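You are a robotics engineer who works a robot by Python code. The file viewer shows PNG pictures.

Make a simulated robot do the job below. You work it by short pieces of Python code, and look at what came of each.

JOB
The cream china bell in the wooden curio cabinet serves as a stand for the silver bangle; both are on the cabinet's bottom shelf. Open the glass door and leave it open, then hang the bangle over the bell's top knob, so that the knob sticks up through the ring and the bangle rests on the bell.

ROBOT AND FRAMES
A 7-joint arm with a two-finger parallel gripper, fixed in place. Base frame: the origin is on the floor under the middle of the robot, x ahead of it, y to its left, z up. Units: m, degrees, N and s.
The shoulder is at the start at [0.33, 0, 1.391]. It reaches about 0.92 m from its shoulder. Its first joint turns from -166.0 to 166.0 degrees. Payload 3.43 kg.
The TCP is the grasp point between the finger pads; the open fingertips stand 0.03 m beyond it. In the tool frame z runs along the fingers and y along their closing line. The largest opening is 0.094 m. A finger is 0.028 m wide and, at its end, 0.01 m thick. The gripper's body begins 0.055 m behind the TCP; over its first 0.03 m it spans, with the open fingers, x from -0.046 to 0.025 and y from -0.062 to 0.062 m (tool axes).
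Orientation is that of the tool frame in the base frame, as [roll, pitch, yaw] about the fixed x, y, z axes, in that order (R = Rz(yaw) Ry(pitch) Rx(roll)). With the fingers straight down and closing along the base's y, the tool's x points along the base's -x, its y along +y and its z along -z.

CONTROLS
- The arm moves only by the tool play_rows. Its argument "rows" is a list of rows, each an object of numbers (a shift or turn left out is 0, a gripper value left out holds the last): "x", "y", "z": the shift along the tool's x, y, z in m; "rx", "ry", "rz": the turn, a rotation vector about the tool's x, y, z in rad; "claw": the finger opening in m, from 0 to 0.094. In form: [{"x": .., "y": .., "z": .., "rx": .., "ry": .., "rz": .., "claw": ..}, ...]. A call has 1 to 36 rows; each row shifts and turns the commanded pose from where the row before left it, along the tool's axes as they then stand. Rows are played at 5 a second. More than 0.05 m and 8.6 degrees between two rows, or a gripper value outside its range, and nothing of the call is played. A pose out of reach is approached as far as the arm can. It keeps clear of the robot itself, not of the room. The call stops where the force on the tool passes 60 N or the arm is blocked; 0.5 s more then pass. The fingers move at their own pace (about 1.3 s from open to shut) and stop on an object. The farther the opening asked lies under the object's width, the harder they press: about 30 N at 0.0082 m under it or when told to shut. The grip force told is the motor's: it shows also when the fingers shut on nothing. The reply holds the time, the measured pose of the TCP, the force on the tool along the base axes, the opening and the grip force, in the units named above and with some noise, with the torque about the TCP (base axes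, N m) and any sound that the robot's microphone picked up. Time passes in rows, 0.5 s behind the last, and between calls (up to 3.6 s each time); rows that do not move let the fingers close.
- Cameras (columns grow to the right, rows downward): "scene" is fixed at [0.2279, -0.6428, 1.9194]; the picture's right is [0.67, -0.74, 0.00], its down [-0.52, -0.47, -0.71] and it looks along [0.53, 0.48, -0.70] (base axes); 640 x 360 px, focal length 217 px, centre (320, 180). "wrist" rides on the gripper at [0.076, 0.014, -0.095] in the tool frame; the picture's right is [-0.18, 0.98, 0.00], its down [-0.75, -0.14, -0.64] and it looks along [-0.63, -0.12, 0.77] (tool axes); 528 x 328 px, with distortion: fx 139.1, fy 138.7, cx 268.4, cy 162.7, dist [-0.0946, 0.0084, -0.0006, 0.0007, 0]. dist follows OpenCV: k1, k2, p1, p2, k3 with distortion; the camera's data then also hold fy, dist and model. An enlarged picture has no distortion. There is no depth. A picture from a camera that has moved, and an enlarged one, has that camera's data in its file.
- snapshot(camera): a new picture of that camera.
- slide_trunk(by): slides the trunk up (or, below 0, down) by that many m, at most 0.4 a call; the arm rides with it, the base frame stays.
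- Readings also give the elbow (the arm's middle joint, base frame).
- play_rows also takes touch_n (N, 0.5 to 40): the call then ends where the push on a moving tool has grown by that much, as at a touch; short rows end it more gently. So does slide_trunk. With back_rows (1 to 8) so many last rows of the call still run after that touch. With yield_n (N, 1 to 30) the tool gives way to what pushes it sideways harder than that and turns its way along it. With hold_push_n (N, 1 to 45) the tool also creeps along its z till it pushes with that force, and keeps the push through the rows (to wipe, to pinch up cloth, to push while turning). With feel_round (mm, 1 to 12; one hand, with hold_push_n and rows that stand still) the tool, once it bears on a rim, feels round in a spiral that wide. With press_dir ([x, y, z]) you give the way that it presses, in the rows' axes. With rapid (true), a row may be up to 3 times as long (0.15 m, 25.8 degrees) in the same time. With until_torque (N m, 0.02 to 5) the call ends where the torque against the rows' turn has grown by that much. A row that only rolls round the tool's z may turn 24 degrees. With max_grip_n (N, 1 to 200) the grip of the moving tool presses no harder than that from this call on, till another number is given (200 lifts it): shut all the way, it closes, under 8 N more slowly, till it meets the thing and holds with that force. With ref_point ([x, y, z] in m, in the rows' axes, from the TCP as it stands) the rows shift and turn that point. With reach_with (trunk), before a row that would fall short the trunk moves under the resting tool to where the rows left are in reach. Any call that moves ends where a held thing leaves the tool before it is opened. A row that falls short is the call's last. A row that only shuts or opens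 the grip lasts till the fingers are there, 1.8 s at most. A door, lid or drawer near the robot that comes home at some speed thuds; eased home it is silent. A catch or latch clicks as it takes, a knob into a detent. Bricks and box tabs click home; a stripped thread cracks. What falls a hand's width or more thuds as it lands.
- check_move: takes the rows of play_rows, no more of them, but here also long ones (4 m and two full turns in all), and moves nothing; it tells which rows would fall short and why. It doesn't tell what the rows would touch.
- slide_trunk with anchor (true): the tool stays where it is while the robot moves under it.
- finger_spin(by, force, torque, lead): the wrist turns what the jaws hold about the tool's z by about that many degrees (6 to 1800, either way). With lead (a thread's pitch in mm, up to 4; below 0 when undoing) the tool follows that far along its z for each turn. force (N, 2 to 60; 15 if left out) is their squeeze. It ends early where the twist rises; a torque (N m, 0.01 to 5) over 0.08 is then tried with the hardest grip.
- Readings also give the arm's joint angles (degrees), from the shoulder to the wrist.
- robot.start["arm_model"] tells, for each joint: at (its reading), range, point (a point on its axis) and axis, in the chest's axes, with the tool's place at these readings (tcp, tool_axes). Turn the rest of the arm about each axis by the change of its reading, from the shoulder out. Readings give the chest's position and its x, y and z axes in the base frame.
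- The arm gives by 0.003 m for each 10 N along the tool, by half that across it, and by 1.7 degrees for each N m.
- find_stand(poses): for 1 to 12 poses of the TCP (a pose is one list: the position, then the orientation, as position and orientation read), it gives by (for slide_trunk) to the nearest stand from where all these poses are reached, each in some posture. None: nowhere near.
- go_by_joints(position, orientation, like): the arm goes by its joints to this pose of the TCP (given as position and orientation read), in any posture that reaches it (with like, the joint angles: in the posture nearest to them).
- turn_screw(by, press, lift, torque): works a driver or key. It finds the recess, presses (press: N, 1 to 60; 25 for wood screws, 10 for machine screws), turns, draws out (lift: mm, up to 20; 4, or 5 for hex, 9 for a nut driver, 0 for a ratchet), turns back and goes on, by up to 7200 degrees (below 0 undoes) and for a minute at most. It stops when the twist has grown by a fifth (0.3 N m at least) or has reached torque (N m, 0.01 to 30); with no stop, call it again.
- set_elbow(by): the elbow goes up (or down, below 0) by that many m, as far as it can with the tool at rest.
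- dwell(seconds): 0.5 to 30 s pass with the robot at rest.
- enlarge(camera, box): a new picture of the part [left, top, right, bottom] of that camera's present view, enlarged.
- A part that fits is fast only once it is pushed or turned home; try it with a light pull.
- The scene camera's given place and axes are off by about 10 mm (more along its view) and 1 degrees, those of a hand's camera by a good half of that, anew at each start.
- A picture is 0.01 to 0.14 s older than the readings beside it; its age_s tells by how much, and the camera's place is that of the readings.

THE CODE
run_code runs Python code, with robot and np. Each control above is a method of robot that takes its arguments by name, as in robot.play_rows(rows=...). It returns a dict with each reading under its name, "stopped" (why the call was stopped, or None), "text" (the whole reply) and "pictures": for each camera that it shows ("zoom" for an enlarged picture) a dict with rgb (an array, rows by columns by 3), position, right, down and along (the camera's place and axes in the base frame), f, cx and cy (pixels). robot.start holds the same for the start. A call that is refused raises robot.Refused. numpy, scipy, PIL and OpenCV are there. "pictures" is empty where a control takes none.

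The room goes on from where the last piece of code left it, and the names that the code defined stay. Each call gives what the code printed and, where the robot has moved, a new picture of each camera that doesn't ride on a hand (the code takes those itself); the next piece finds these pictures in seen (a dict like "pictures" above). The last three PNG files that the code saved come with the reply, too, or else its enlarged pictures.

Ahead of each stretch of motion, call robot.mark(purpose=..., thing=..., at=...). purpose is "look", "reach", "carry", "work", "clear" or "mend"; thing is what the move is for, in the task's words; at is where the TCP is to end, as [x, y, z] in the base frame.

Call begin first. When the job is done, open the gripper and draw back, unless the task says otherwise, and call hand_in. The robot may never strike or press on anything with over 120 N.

Request:
begin()

```text
The code runs in /workdir/runs/start0.
t: 0.0
position: [0.4583, -0.1168, 1.4634]
orientation: [180.0, 0.0, -180.0]
wrist_force: [0.8, 0.3, -0.1]
wrist_torque: [0.04, 0.01, -0.03]
finger_gap: 0.094
finger_force: 0.1
joint angles: [-31.1, 112.9, 44.6, 130.1, -138.1, -104.5, -115.2]
elbow: [0.6302, 0.1488, 1.56]
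trunk travel left (down, up): [-0.586, 0.024]
chest position: [0.3302, 0.0001, 1.3905]
chest axes: [[1.0, 0.0, -0.0002], [0.0, 1.0, 0.0], [0.0002, 0.0, 1.0]]
at 0 s; pictures: scene
```

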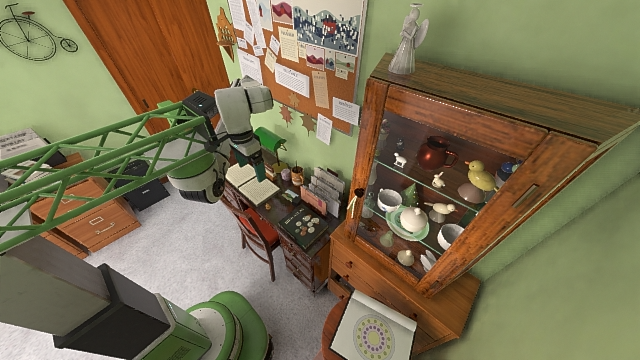

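```python
import numpy as np, cv2
from PIL import Image
print(robot.start.keys())
print(robot.start['arm_model'])
print(robot.start['text'])
p=robot.start['pictures']['scene']
print({k:v for k,v in p.items() if k!='rgb'})
z1=robot.enlarge(camera='scene',box=[320,60,640,330])
z2=robot.enlarge(camera='scene',box=[335,170,455,290])
w=robot.snapshot(camera='wrist')
for n,r in (('a',z1),('b',z2),('c',w)):
    for k,p in r['pictures'].items():
        Image.fromarray(p['rgb']).save(n+'.png'); print(k,p['rgb'].shape,{k:v for k,v in p.items() if k!='rgb'})
```

```text
dict_keys(['stopped', 'text', 't', 'position', 'orientation', 'wrist_force', 'wrist_torque', 'finger_gap', 'finger_force', 'joint angles', 'elbow', 'trunk travel left (down, up)', 'chest position', 'chest axes', 'pictures', 'arm_model'])
{'at': [-31.14, 112.94, 44.63, 130.14, -138.09, -104.46, -115.18], 'range': [[-164.0, 164.0], [-66.0, 124.0], [-147.0, 147.0], [2.0, 147.0], [-164.0, 164.0], [-115.0, 115.0], [-172.0, 172.0]], 'point': [[-0.0003, -0.0001, 0.1003], [-0.0002, 0.0, 0.0003], [0.0875, 0.053, 0.0437], [0.2969, 0.1487, 0.1695], [0.2792, 0.0521, 0.2228], [0.1285, -0.1165, 0.2787], [0.1285, -0.1165, 0.2087]], 'axis': [[0.0002, 0.0, -1.0], [0.5171, -0.8559, 0.0001], [0.7882, 0.4762, 0.3899], [0.6025, -0.4675, -0.6469], [-0.4119, -0.8763, 0.2497], [-0.905, 0.4254, 0.0], [0.0, 0.0001, -1.0]], 'slides': [False, False, False, False, False, False, False], 'tcp': [0.1285, -0.1165, 0.0737], 'tool_axes': [[-1.0, 0.0, 0.0], [0.0, 1.0, 0.0001], [0.0, 0.0001, -1.0]]}
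t: 0.0
position: [0.4583, -0.1168, 1.4634]
orientation: [180.0, 0.0, -180.0]
wrist_force: [0.8, 0.3, -0.1]
wrist_torque: [0.04, 0.01, -0.03]
finger_gap: 0.094
finger_force: 0.1
joint angles: [-31.1, 112.9, 44.6, 130.1, -138.1, -104.5, -115.2]
elbow: [0.6302, 0.1488, 1.56]
trunk travel left (down, up): [-0.586, 0.024]
chest position: [0.3302, 0.0001, 1.3905]
chest axes: [[1.0, 0.0, -0.0002], [0.0, 1.0, 0.0], [0.0002, 0.0, 1.0]]
{'position': array([ 0.2279, -0.6428,  1.9194]), 'right': array([ 0.6713, -0.7412,  0.    ]), 'down': array([-0.5223, -0.4731, -0.7095]), 'along': array([ 0.5258,  0.4763, -0.7047]), 'f': 216.7, 'cx': 320.0, 'cy': 180.0, 'age_s': 0.024}
zoom (360, 640, 3) {'position': array([ 0.2279, -0.6428,  1.9194]), 'right': array([ 0.6713, -0.7412,  0.    ]), 'down': array([-0.5223, -0.4731, -0.7095]), 'along': array([ 0.5258,  0.4763, -0.7047]), 'f': 288.9, 'cx': 213.3, 'cy': 160.0, 'age_s': 0.024}
zoom (360, 640, 3) {'position': array([ 0.2279, -0.6428,  1.9194]), 'right': array([ 0.6713, -0.7412,  0.    ]), 'down': array([-0.5223, -0.4731, -0.7095]), 'along': array([ 0.5258,  0.4763, -0.7047]), 'f': 650.0, 'cx': 95.0, 'cy': 30.0, 'age_s': 0.024}
wrist (328, 528, 3) {'position': array([ 0.3832, -0.1014,  1.5578]), 'right': array([ 1.826e-01,  9.832e-01, -6.000e-04]), 'down': array([ 0.7535, -0.1395,  0.6425]), 'along': array([ 0.6316, -0.1177, -0.7663]), 'f': 139.1, 'cx': 268.4, 'cy': 162.7, 'fy': 138.7, 'dist': array([-0.0946,  0.0084, -0.0006,  0.0007,  0.    ]), 'model': 'radial', 'age_s': 0.044}
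at 0 s; pictures: a.png, b.png, c.png
```

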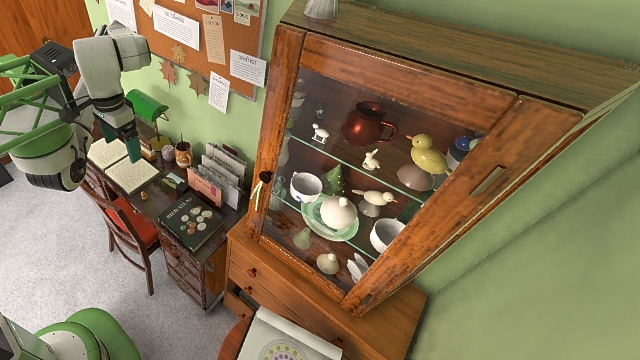

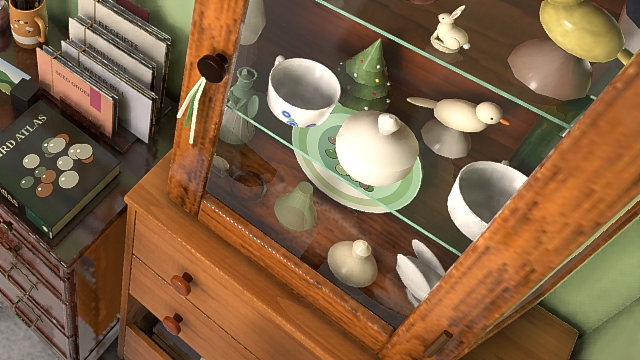

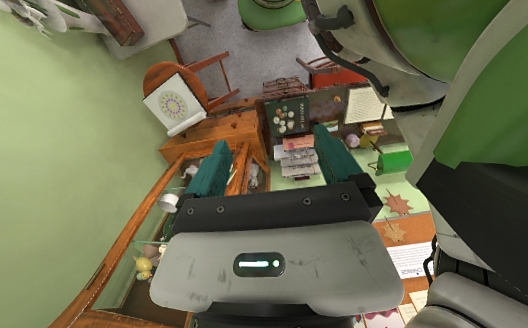

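```python
def zoom(cam,box,name):
    r=robot.enlarge(camera=cam,box=box); p=r['pictures']['zoom']
    Image.fromarray(p['rgb']).resize((p['rgb'].shape[1]*2,p['rgb'].shape[0]*2),Image.LANCZOS).save(name+'.png')
    return p
S0=robot.start['pictures']['scene']; W0=w['pictures']['wrist']
za=zoom('scene',[335,178,388,208],'a')
zb=zoom('scene',[345,218,398,248],'b')
zc=zoom('scene',[380,240,440,274],'c')
for p in (za,zb,zc): print(p['f'],p['cx'],p['cy'])
```

```text
2600.1 -178.0 24.0
2600.1 -298.0 -456.0
2294.2 -632.9 -635.3
at 0 s; pictures: a.png, b.png, c.png
```

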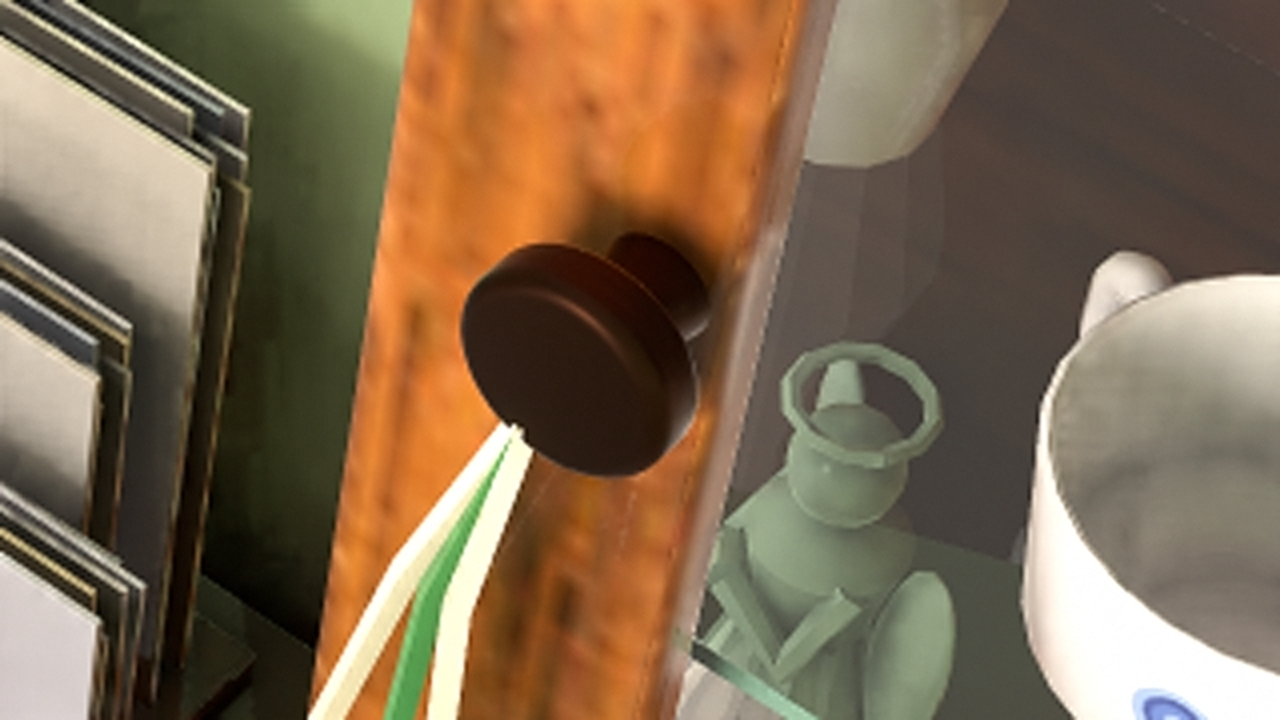

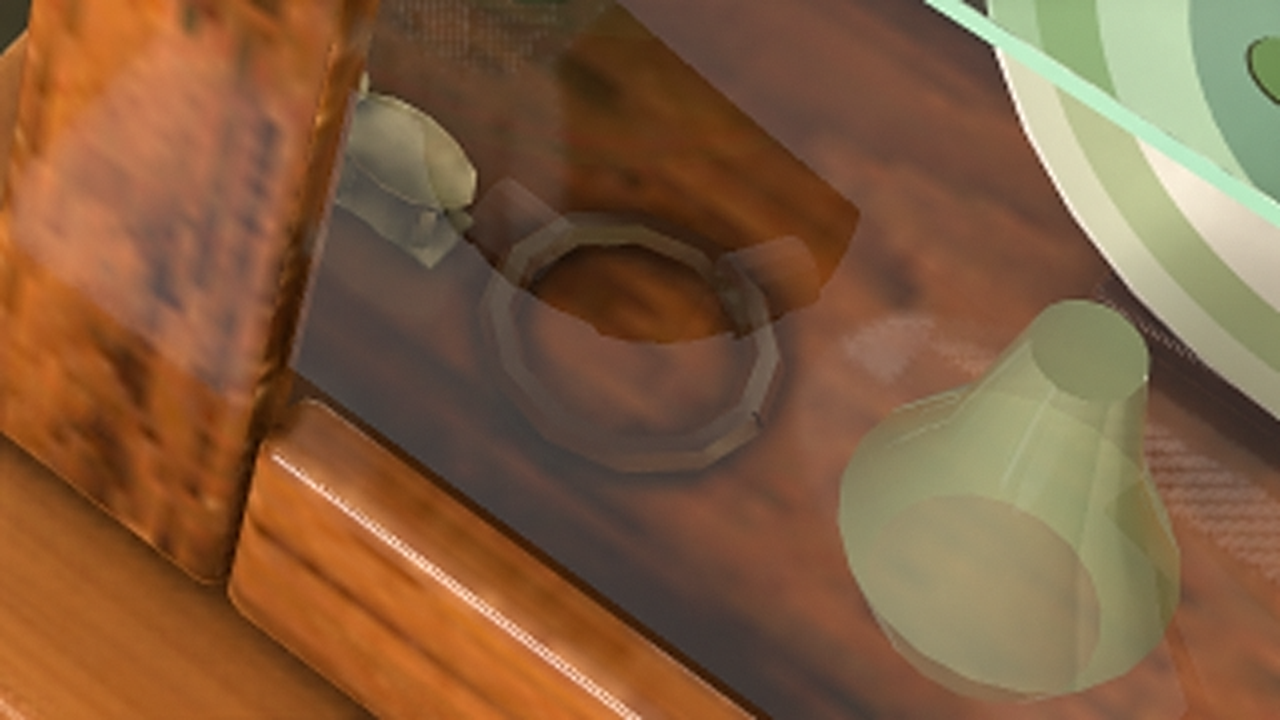

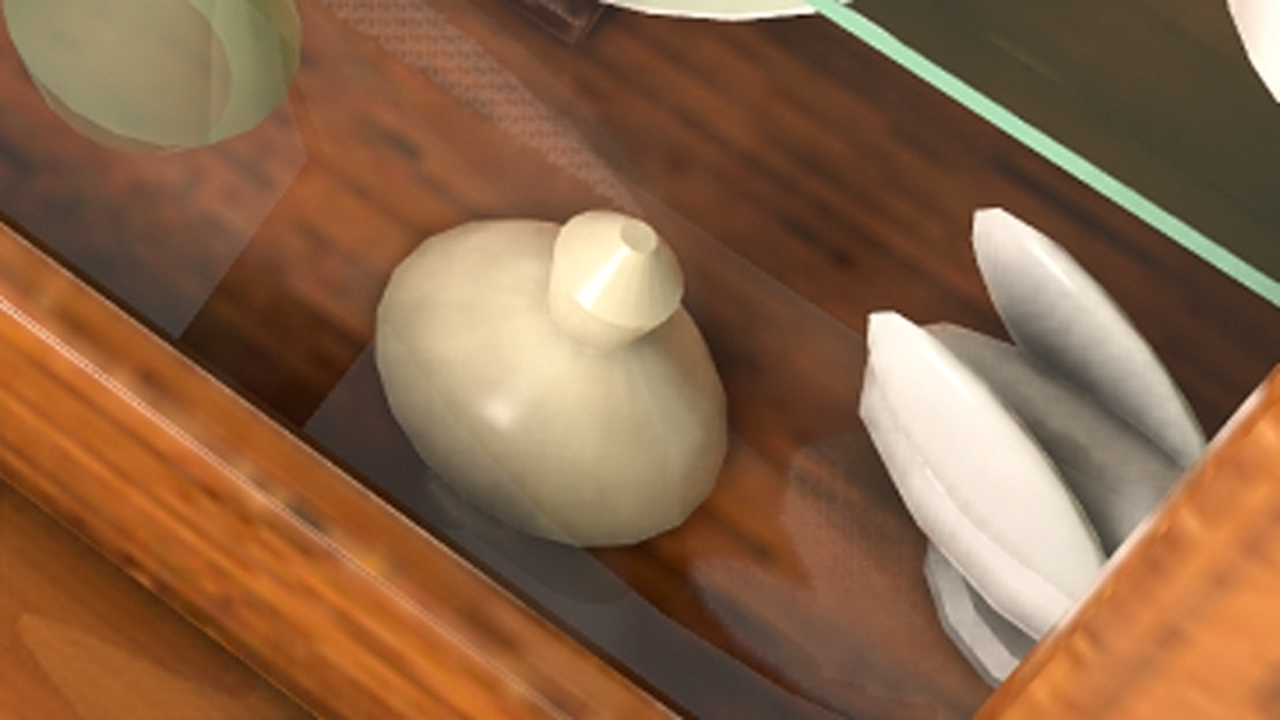

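```python
wa=zoom('wrist',[140,80,300,200],'a')
wb=zoom('wrist',[40,150,260,328],'b')
sa=zoom('scene',[300,200,500,360],'c')
for p in (wa,wb,sa): print({k:v for k,v in p.items() if k!='rgb'},p['rgb'].shape)
```

```text
{'position': array([ 0.3832, -0.1014,  1.5578]), 'right': array([ 1.826e-01,  9.832e-01, -6.000e-04]), 'down': array([ 0.7535, -0.1395,  0.6425]), 'along': array([ 0.6316, -0.1177, -0.7663]), 'f': 333.9, 'cx': 401.9, 'cy': 228.4, 'age_s': 0.044} (328, 528, 3)
{'position': array([ 0.3832, -0.1014,  1.5578]), 'right': array([ 1.826e-01,  9.832e-01, -6.000e-04]), 'down': array([ 0.7535, -0.1395,  0.6425]), 'along': array([ 0.6316, -0.1177, -0.7663]), 'f': 192.0, 'cx': 486.3, 'cy': 23.1, 'age_s': 0.044} (328, 528, 3)
{'position': array([ 0.2279, -0.6428,  1.9194]), 'right': array([ 0.6713, -0.7412,  0.    ]), 'down': array([-0.5223, -0.4731, -0.7095]), 'along': array([ 0.5258,  0.4763, -0.7047]), 'f': 487.5, 'cx': 140.0, 'cy': -45.0, 'age_s': 0.024} (360, 640, 3)
at 0 s; pictures: a.png, b.png, c.png
```

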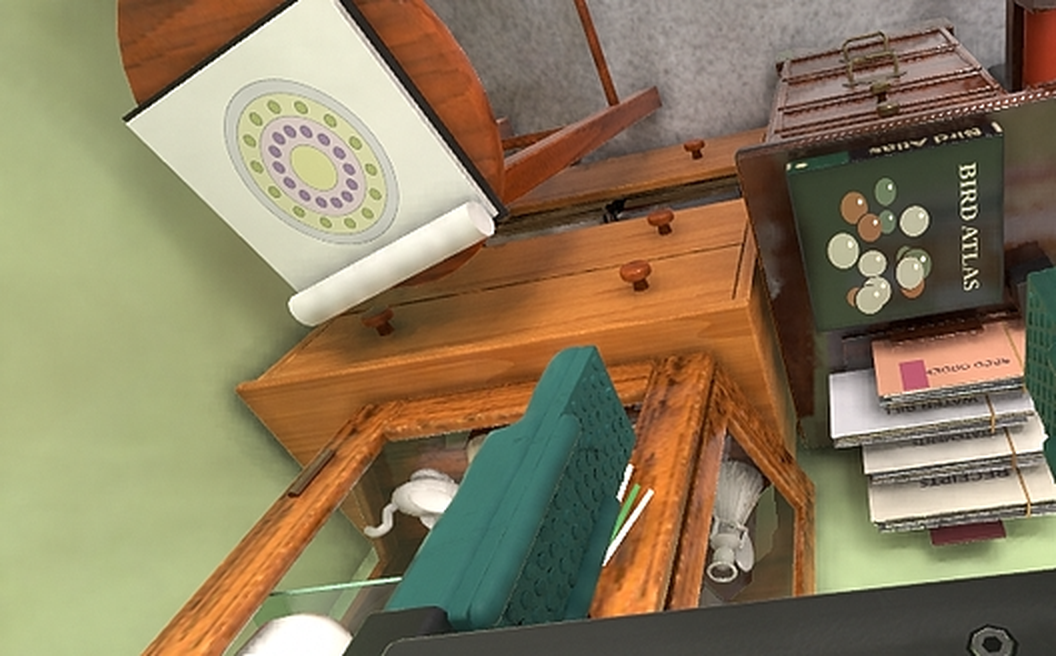

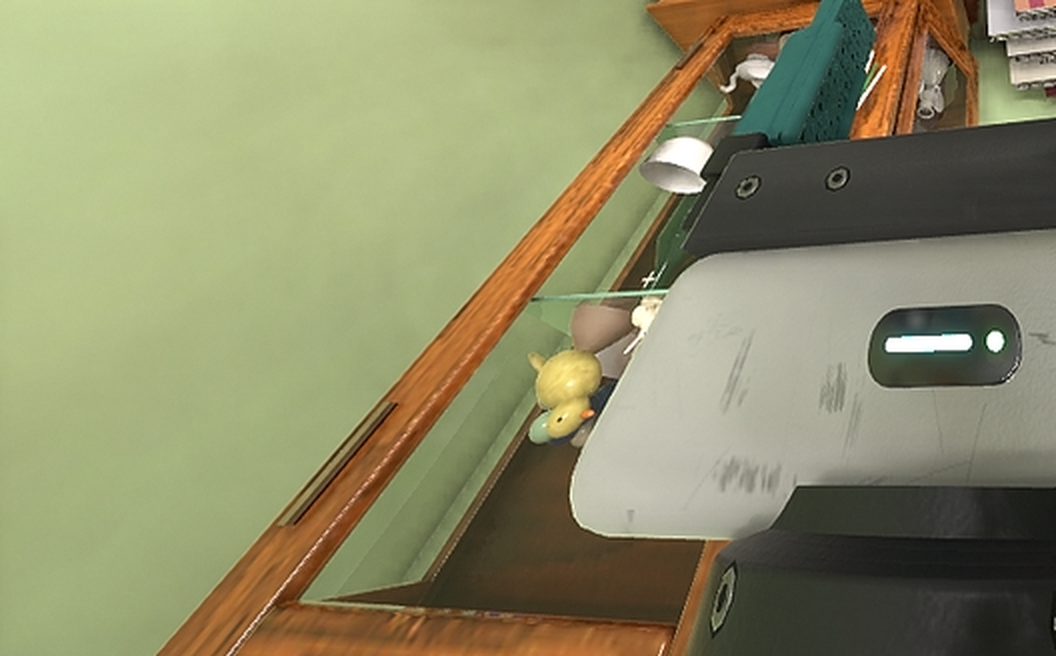

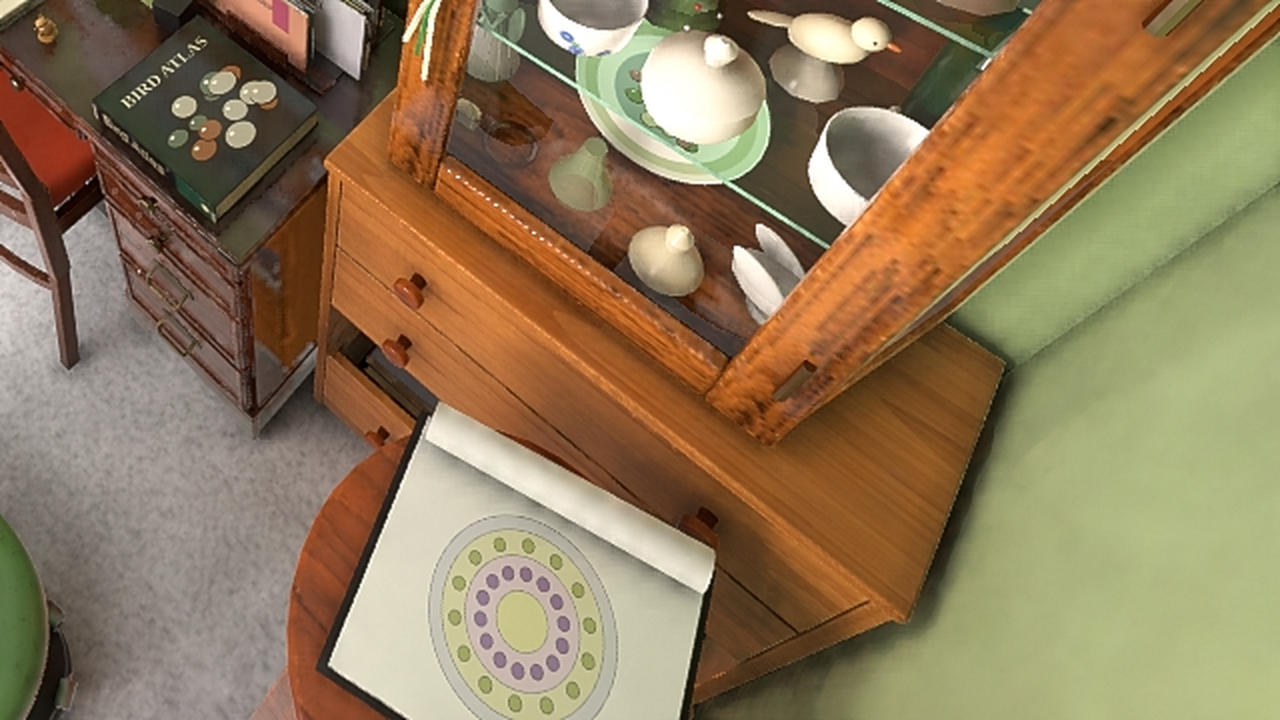

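```python
np.set_printoptions(precision=4,suppress=True,linewidth=150)
def ray(p,u,v,s=2):
    u=u/s; v=v/s
    x=(u-p['cx'])/p['f']; y=(v-p['cy'])/p.get('fy',p['f'])
    if 'dist' in p:
        K=np.array([[p['f'],0,p['cx']],[0,p['fy'],p['cy']],[0,0,1]])
        x,y=cv2.undistortPointsIter(np.array([[[u,v]]],float),K,np.array(p['dist']),None,None,(3,100,1e-9))[0,0]
    d=x*np.array(p['right'])+y*np.array(p['down'])+np.array(p['along'])
    return np.array(p['position']),d/np.linalg.norm(d)
def tri(*rs):
    A=np.zeros((3,3));b=np.zeros(3)
    for o,d in rs:
        M=np.eye(3)-np.outer(d,d);A+=M;b+=M@o
    X=np.linalg.solve(A,b)
    return X,[round(float(np.linalg.norm(np.cross(X-o,d))),4) for o,d in rs]
def onplane(r,n,c):
    o,d=r;n=np.array(n,float);return o+d*(c-o@n)/(d@n)
def proj(p,X,s=2):
    X=np.array(X)-p['position'];z=X@p['along'];x=X@p['right']/z;y=X@p['down']/z
    if 'dist' in p:
        k1,k2,p1,p2,k3=p['dist'];r2=x*x+y*y;f=1+k1*r2+k2*r2*r2
        x,y=x*f+2*p1*x*y+p2*(r2+2*x*x),y*f+p1*(r2+2*y*y)+2*p2*x*y
    return np.stack([x*p['f']+p['cx'],y*p.get('fy',p['f'])+p['cy']],-1)*s
Z1=z1['pictures']['zoom']
for n,a,b in [('chestFL',(750,303),(326,160)),('chestFR',(237,390),(907,622)),('dk1',(635,270),(408,291)),('dk2',(659,217),(395,353)),('doorBL',(712,354),(388,162)),('stile',(657,360),(434,191)),('doorBR',(368,405),(768,446)),('hinge lo',(312,473),(795,380)),('pad',(313,167),(522,622)),('glassBR',(386,441),(731,357))]:
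    print(n,*tri(ray(wa,*a),ray(sa,*b)))
print('hinge up',*tri(ray(wb,337,463),ray(Z1,488,182,1)))
print('halo',*tri(ray(wa,722,572),ray(za,862,403)))
print('glassTR',*tri(ray(wb,298,602),ray(Z1,486,133,1)))
```

```text
chestFL [ 0.7579 -0.2388  0.7976] [0.0054, 0.0054]
chestFR [ 0.7524 -0.9591  0.8001] [0.0026, 0.0026]
dk1 [ 0.732  -0.401   0.6949] [0.0065, 0.0065]
dk2 [ 0.7317 -0.4016  0.4955] [0.0056, 0.0056]
doorBL [ 0.8098 -0.3023  0.8068] [0.0007, 0.0007]
stile [ 0.8061 -0.3731  0.8154] [0.0055, 0.0055]
doorBR [ 0.8119 -0.8014  0.7969] [0.0046, 0.0046]
hinge lo [ 0.7972 -0.7737  0.9629] [0.0044, 0.0044]
pad [ 0.5163 -0.6923  0.768 ] [0.0043, 0.0043]
glassBR [ 0.8166 -0.7262  0.8914] [0.0061, 0.0061]
hinge up [ 0.7935 -0.7769  1.5352] [0.0022, 0.0022]
halo [ 1.0022 -0.3193  1.0135] [0.0035, 0.0035]
glassTR [ 0.8141 -0.73    1.609 ] [0.0007, 0.0007]
at 0 s; pictures: none, as the robot has not moved
```

```python
for X in (0.80,0.81):
    print('X',X)
    for n,p,u,v,s in [('stem base',za,660,288,2),('stile L',za,372,300,2),('stile R',za,755,290,2),('doorBL',sa,388,162,2),('stileB',sa,434,191,2),('doorBR',sa,768,446,2),('doorTL',Z1,278,26,1),('stileT',Z1,307,33,1),('doorTR',Z1,585,113,1),('hu',Z1,488,182,1),('hl',sa,795,380,2)]:
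        print(n,onplane(ray(p,u,v,s),[1,0,0],X))
for X in (0.76,0.765,0.77,0.775,0.78): print('knob face',onplane(ray(za,567,370),[1,0,0],X))
for Z in (0.84,0.86,0.88):
    print(Z,'bangle',onplane(ray(zb,630,345),[0,0,1],Z),onplane(ray(zb,480,320),[0,0,1],Z),onplane(ray(zb,780,365),[0,0,1],Z),'bell',onplane(ray(zc,545,400),[0,0,1],Z),'vase',onplane(ray(zb,985,595),[0,0,1],Z))
za2=zoom('scene',[480,100,640,230],'a')
zb2=zoom('scene',[350,170,470,270],'b')
zc2=zoom('scene',[0,60,320,360],'c')
```

```text
X 0.8
stem base [ 0.8    -0.3629  1.2527]
stile L [ 0.8    -0.3063  1.2081]
stile R [ 0.8    -0.3803  1.265 ]
doorBL [ 0.8    -0.3084  0.8272]
stileB [ 0.8    -0.3779  0.8387]
doorBR [ 0.8    -0.7969  0.8295]
doorTL [ 0.8    -0.3128  1.6854]
stileT [ 0.8    -0.3818  1.6885]
doorTR [ 0.8    -0.7981  1.6908]
hu [ 0.8    -0.7774  1.5333]
hl [ 0.8    -0.7732  0.9668]
X 0.81
stem base [ 0.81   -0.358   1.2411]
stile L [ 0.81   -0.3005  1.1957]
stile R [ 0.81   -0.3757  1.2535]
doorBL [ 0.81   -0.3025  0.8081]
stileB [ 0.81   -0.3732  0.8198]
doorBR [ 0.81   -0.7996  0.8105]
doorTL [ 0.81   -0.307   1.6813]
stileT [ 0.81   -0.3773  1.6844]
doorTR [ 0.81   -0.8009  1.6868]
hu [ 0.81   -0.7797  1.5266]
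hl [ 0.81   -0.7755  0.9501]
knob face [ 0.76   -0.3688  1.2692]
knob face [ 0.765  -0.3662  1.263 ]
knob face [ 0.77   -0.3637  1.2569]
knob face [ 0.775  -0.3611  1.2508]
knob face [ 0.78   -0.3585  1.2447]
0.84 bangle [ 0.9151 -0.4122  0.84  ] [ 0.8969 -0.382   0.84  ] [ 0.9343 -0.4414  0.84  ] bell [ 0.901  -0.6299  0.84  ] vase [ 0.9139 -0.5078  0.84  ]
0.86 bangle [ 0.9023 -0.4165  0.86  ] [ 0.8845 -0.3869  0.86  ] [ 0.9212 -0.4451  0.86  ] bell [ 0.8886 -0.6301  0.86  ] vase [ 0.9012 -0.5103  0.86  ]
0.88 bangle [ 0.8896 -0.4207  0.88  ] [ 0.8721 -0.3917  0.88  ] [ 0.9081 -0.4489  0.88  ] bell [ 0.8761 -0.6303  0.88  ] vase [ 0.8885 -0.5128  0.88  ]
at 0 s; pictures: a.png, b.png, c.png
```

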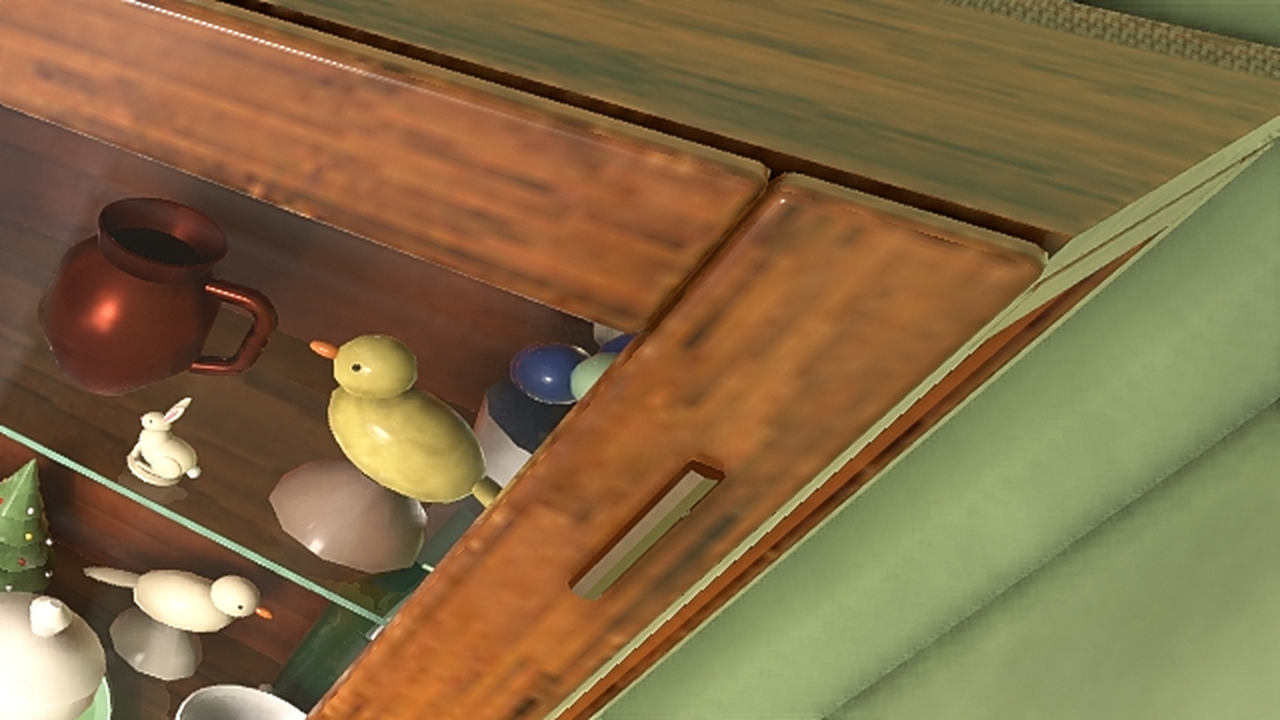

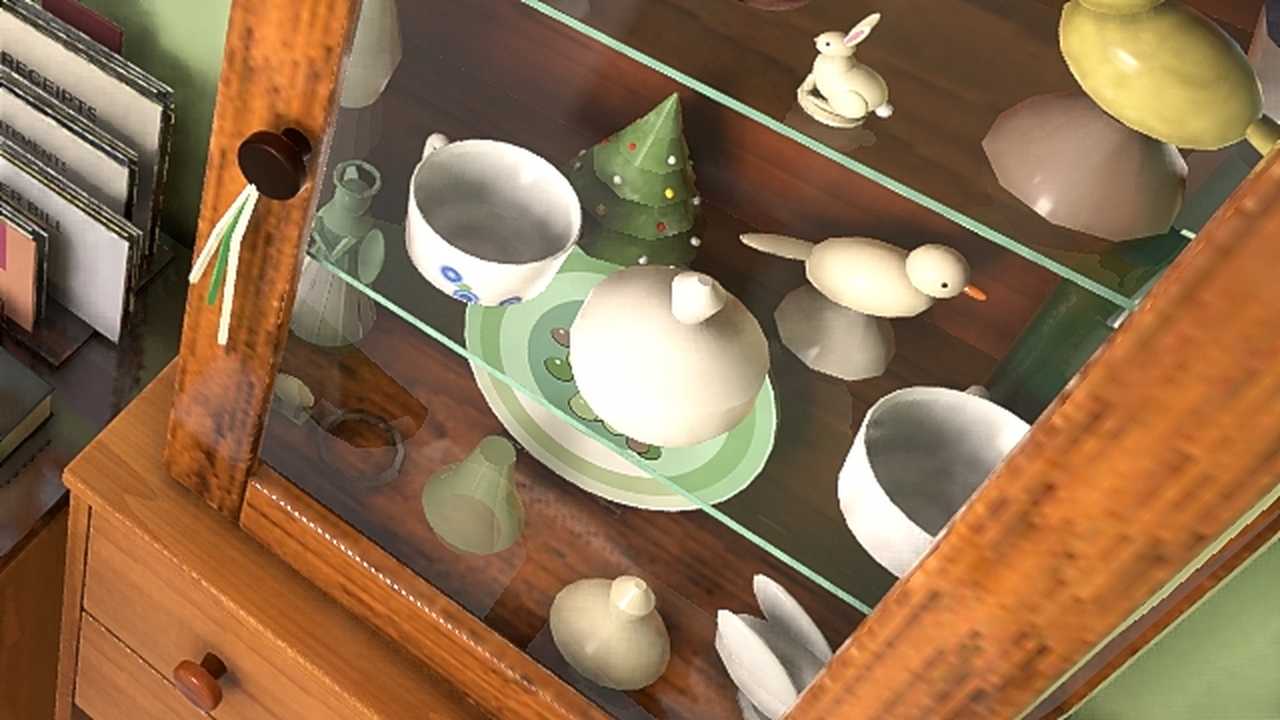

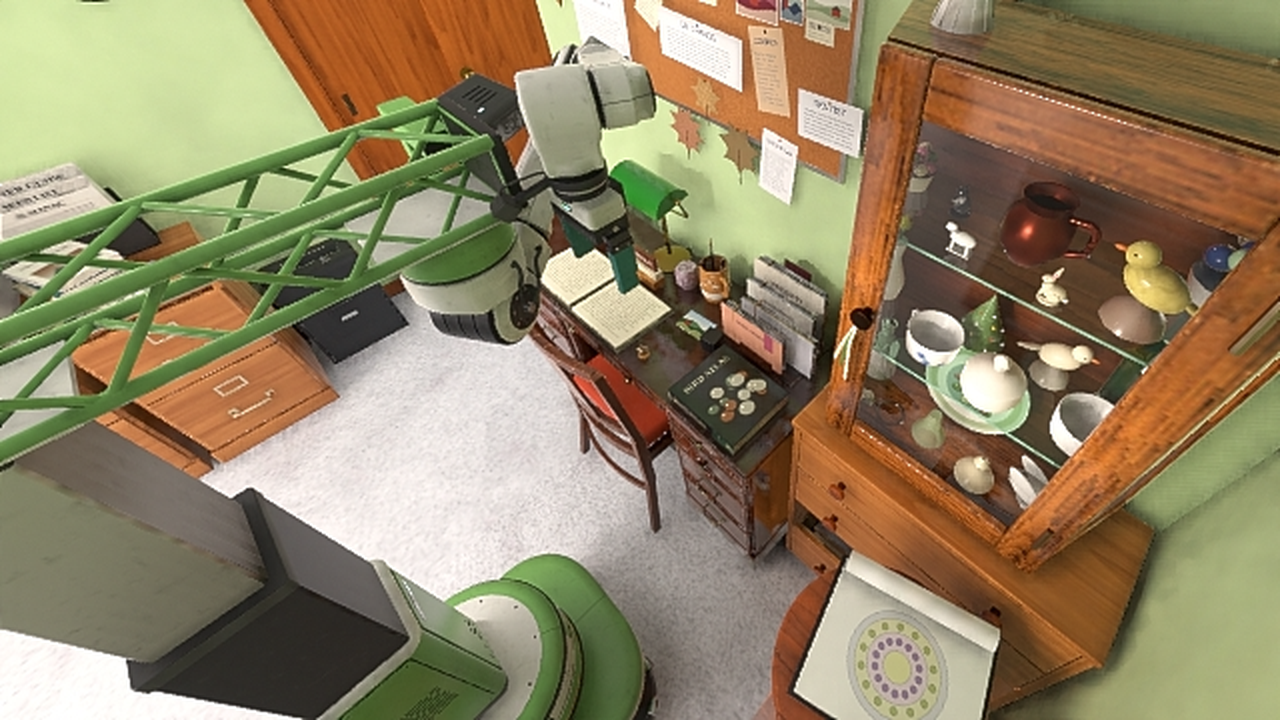

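```python
from scipy.spatial.transform import Rotation as Ro, Slerp
from scipy.optimize import least_squares
def plane_of(p,a,b,s=2):
    o,d1=ray(p,*a,s);o,d2=ray(p,*b,s);n=np.cross(d1,d2);n/=np.linalg.norm(n);return n,n@o
n,c=plane_of(zb2,(308,250),(870,612))
print('shelf1',onplane(ray(wa,272,595),n,c),onplane(ray(wa,400,578),n,c))
n,c=plane_of(zb2,(525,0),(1130,305))
print('shelf2',onplane(ray(wb,537,298),n,c),onplane(ray(wb,668,292),n,c))
print('chest back R',onplane(ray(sa,1006,363),[0,0,1],0.80))
for X in (1.12,1.15,1.2): print('wall corner',onplane(ray(sa,1280,185),[1,0,0],X))
print('roll',*tri(ray(wa,482,218),ray(sa,436,422)),*tri(ray(wa,298,311),ray(sa,710,568)))
AM=robot.start['arm_model']
Q0=np.array(AM['at']);PT=np.array(AM['point']);AX=np.array(AM['axis']);AX/=np.linalg.norm(AX,axis=1)[:,None];RG=np.array(AM['range'])
def fk(q,chest):
    R=np.eye(3);t=np.zeros(3);pts=[]
    for i in range(7):
        pts.append(R@PT[i]+t+chest)
        Ri=Ro.from_rotvec(AX[i]*np.radians(q[i]-Q0[i])).as_matrix()
        t=t+R@(PT[i]-Ri@PT[i]);R=R@Ri
    return R@np.array(AM['tcp'])+t+chest,R@np.array(AM['tool_axes']).T,np.array(pts)
print(fk(np.zeros(7),np.zeros(3)))
def Rtool(yaw,pitch,roll):
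    # fingers along yaw, pitched down; roll 0 = camera on top
    B=np.array([[0,0,1],[0,-1,0],[1,0,0]],float)
    return Ro.from_euler('z',yaw,degrees=True).as_matrix()@Ro.from_euler('y',pitch,degrees=True).as_matrix()@B@Ro.from_euler('z',roll,degrees=True).as_matrix()
def eul(R): return Ro.from_matrix(R).as_euler('xyz',degrees=True)
def Rof(r): return Ro.from_euler('xyz',r['orientation'],degrees=True).as_matrix()
print(Rtool(0,0,90),Rtool(0,0,-90))
zr=zoom('scene',[160,70,320,190],'a')
```

```text
shelf1 [ 0.8587 -0.7897  1.0892] [ 0.8681 -0.645   1.0792]
shelf2 [ 0.8468 -0.7699  1.384 ] [ 0.8406 -0.5672  1.3904]
chest back R [ 1.0753 -0.9625  0.8   ]
wall corner [ 1.12   -0.9917  1.1629]
wall corner [ 1.15   -1.0035  1.1375]
wall corner [ 1.2    -1.023   1.0951]
roll [ 0.603  -0.5268  0.778 ] [0.0049, 0.0049] [ 0.6665 -0.8035  0.7958] [0.0065, 0.0065]
(array([-0.    , -0.0648, -0.9047]), array([[-1.    ,  0.0002,  0.    ],
       [ 0.0002,  1.    , -0.    ],
       [-0.    , -0.    , -1.    ]]), array([[-0.0003, -0.0001,  0.1003],
       [-0.0002, -0.0001,  0.0003],
       [-0.0001, -0.    , -0.111 ],
       [ 0.0374, -0.0001, -0.3706],
       [-0.0001, -0.0001, -0.4759],
       [-0.0001, -0.0648, -0.6997],
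       [-0.    , -0.0648, -0.7697]]))
[[ 0.  0.  1.]
 [-1. -0.  0.]
 [ 0. -1.  0.]] [[ 0.  0.  1.]
 [ 1. -0.  0.]
 [ 0.  1.  0.]]
at 0 s; pictures: a.png
```

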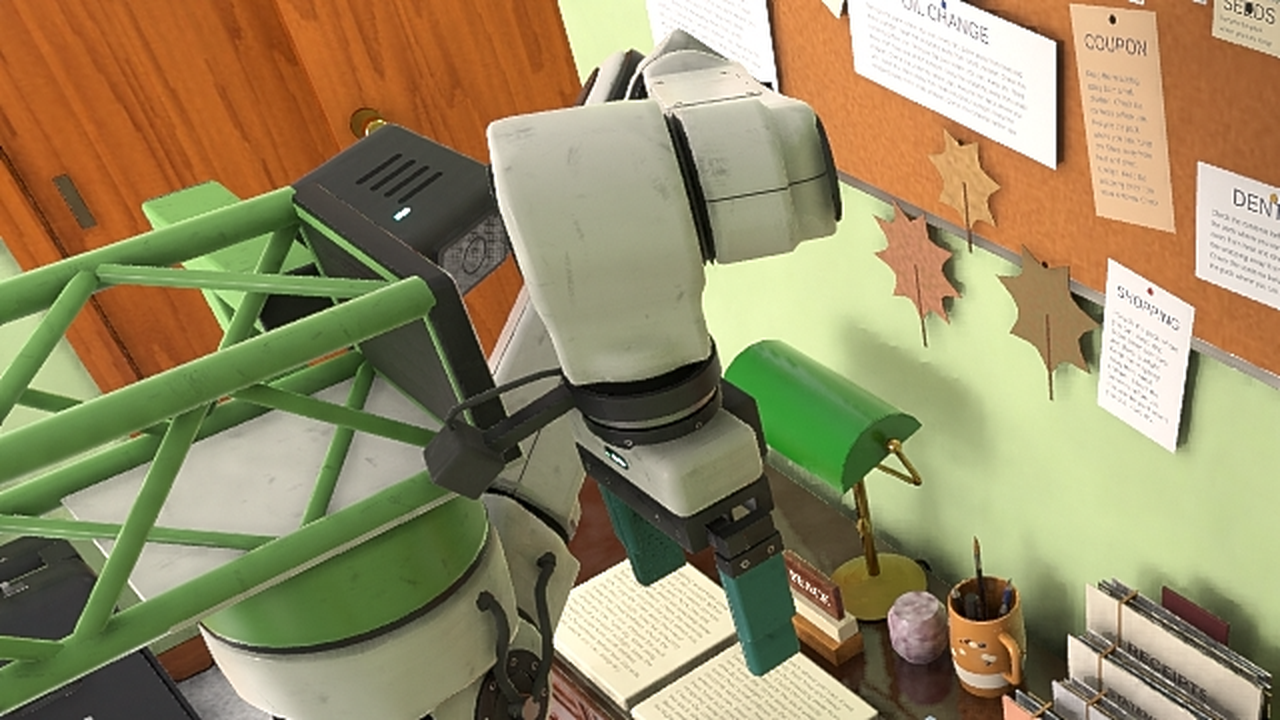

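```python
def rows_from(p,R,poses):
    rows=[]
    for P in poses:
        p2,R2=np.array(P[0]),P[1]
        d=R.T@(p2-p);rv=Ro.from_matrix(R.T@R2).as_rotvec()
        r=dict(x=float(d[0]),y=float(d[1]),z=float(d[2]),rx=float(rv[0]),ry=float(rv[1]),rz=float(rv[2]))
        if len(P)>2 and P[2] is not None: r['claw']=float(P[2])
        rows.append(r);p,R=p2,R2
    return rows
def Rz(a): return Ro.from_euler('z',a,degrees=True).as_matrix()
cp=np.array(robot.start['position']);cR=Rof(robot.start)
H=np.array([0.80,-0.777,0]);K=np.array([0.778,-0.36,1.248])
def knob(th): return H+Rz(th)@(K-H)
for roll in (90,-90):
    poses=[(K-[0.12,0,0],Rtool(0,0,roll)),(K-[0.012,0,0],Rtool(0,0,roll))]
    for th in range(10,81,5):
        R=Rtool(min(0,(60-th)*0.5),0,roll);poses.append((knob(th)-0.012*R[:,2],R))
    r=robot.check_move(rows=rows_from(cp,cR,poses));print(roll,r['text'],[k for k in r])
def ik(p,R,chest,q0,w=0.0002):
    def f(q):
        P,RR,_=fk(q,chest)
        return np.r_[(P-p)*10,Ro.from_matrix(RR.T@R).as_rotvec()*3,w*(q-q0)]
    s=least_squares(f,np.clip(q0,RG[:,0]+.1,RG[:,1]-.1),bounds=(RG[:,0],RG[:,1]))
    return s.x,np.linalg.norm(s.fun[:6])
chest=np.array(robot.start['chest position'])
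rng=np.random.default_rng(0)
for roll in (90,-90):
    q=Q0.copy();sl=Slerp([0,1],Ro.from_matrix([cR,Rtool(0,0,roll)]))
    for t in np.linspace(0,1,11)[1:]:
        q,e=ik(cp+(K-[0.12,0,0]-cp)*t,sl(t).as_matrix(),chest,q)
    print(roll,q.round(),round(e,3),fk(q,chest)[2][3])
    for th in range(0,76,15):
        R=Rtool(min(0,(60-th)*0.5),0,roll);q,e=ik(knob(th)-0.012*R[:,2],R,chest,q);print('  ',th,q.round(),round(e,3),fk(q,chest)[2][3])
```

```text
90 would fall short: row 1, 2, 3, 4, 5, 6, 7, 8, 9, 10, 11, 12, 13, 14, 15, 16, 17 (row 1: joint 4, 6, 7 at its end (1 is at the shoulder); short by 0.167 m and 52.0 degrees; the last pose is in reach with the trunk moved by -0.05 m; with reach_with the robot looks for a place from which the rows are in reach) ['stopped', 'text', 'would fall short', 'pictures']
-90 would fall short: row 1, 2, 3, 4, 5, 6, 7, 8, 9, 10, 11, 12, 13, 14, 15, 16, 17 (row 1: the arm would meet the robot's body; short by 0.25 m and 78.0 degrees; the last pose is in reach with the trunk moved by -0.05 m; with reach_with the robot looks for a place from which the rows are in reach) ['stopped', 'text', 'would fall short', 'pictures']
90 [   8.   37.   76.  133.   59. -111. -136.] 0.0 [ 0.5533 -0.0668  1.0998]
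   0 [   2.   41.   68.  122.   46.  -98. -142.] 0.0 [ 0.5805 -0.0436  1.1181]
   15 [  12.   38.   73.  129.   59. -111. -137.] 0.0 [ 0.5543 -0.0841  1.105 ]
   30 [  35.   33.   63.  125.   75. -115. -131.] 0.0 [ 0.4855 -0.1514  1.0876]
   45 [  64.   34.   44.  110.   83. -115. -133.] 0.0 [ 0.4076 -0.2182  1.0986]
   60 [  83.   45.   31.   85.   82. -115. -144.] 0.0 [ 0.3453 -0.2855  1.1513]
   75 [  94.   60.   23.   51.   74. -105. -161.] 0.0 [ 0.2926 -0.3381  1.2379]
-90 [  41.  117.  139.  113.  -53. -115.  -62.] 0.0 [ 0.5713 -0.2447  1.5355]
   0 [  34.  119.  144.  105.  -44. -101.  -56.] 0.0 [ 0.5996 -0.209   1.5415]
   15 [  43.  117.  139.  110.  -53. -114.  -59.] 0.0 [ 0.565  -0.2521  1.5331]
   30 [  60.  117.  144.  103.  -67. -115.  -62.] 0.0 [ 0.4811 -0.3107  1.5311]
   45 [  75.  114.  147.   86.  -73. -115.  -55.] 0.0 [ 0.4017 -0.3455  1.5115]
   60 [  86.  105.  147.   60.  -69. -115.  -38.] 0.0 [ 0.3363 -0.3665  1.4596]
   75 [  98.   92.  147.   21.  -59. -101.  -16.] 0.0 [ 0.261  -0.366   1.3702]
at 0 s; pictures: scene
```

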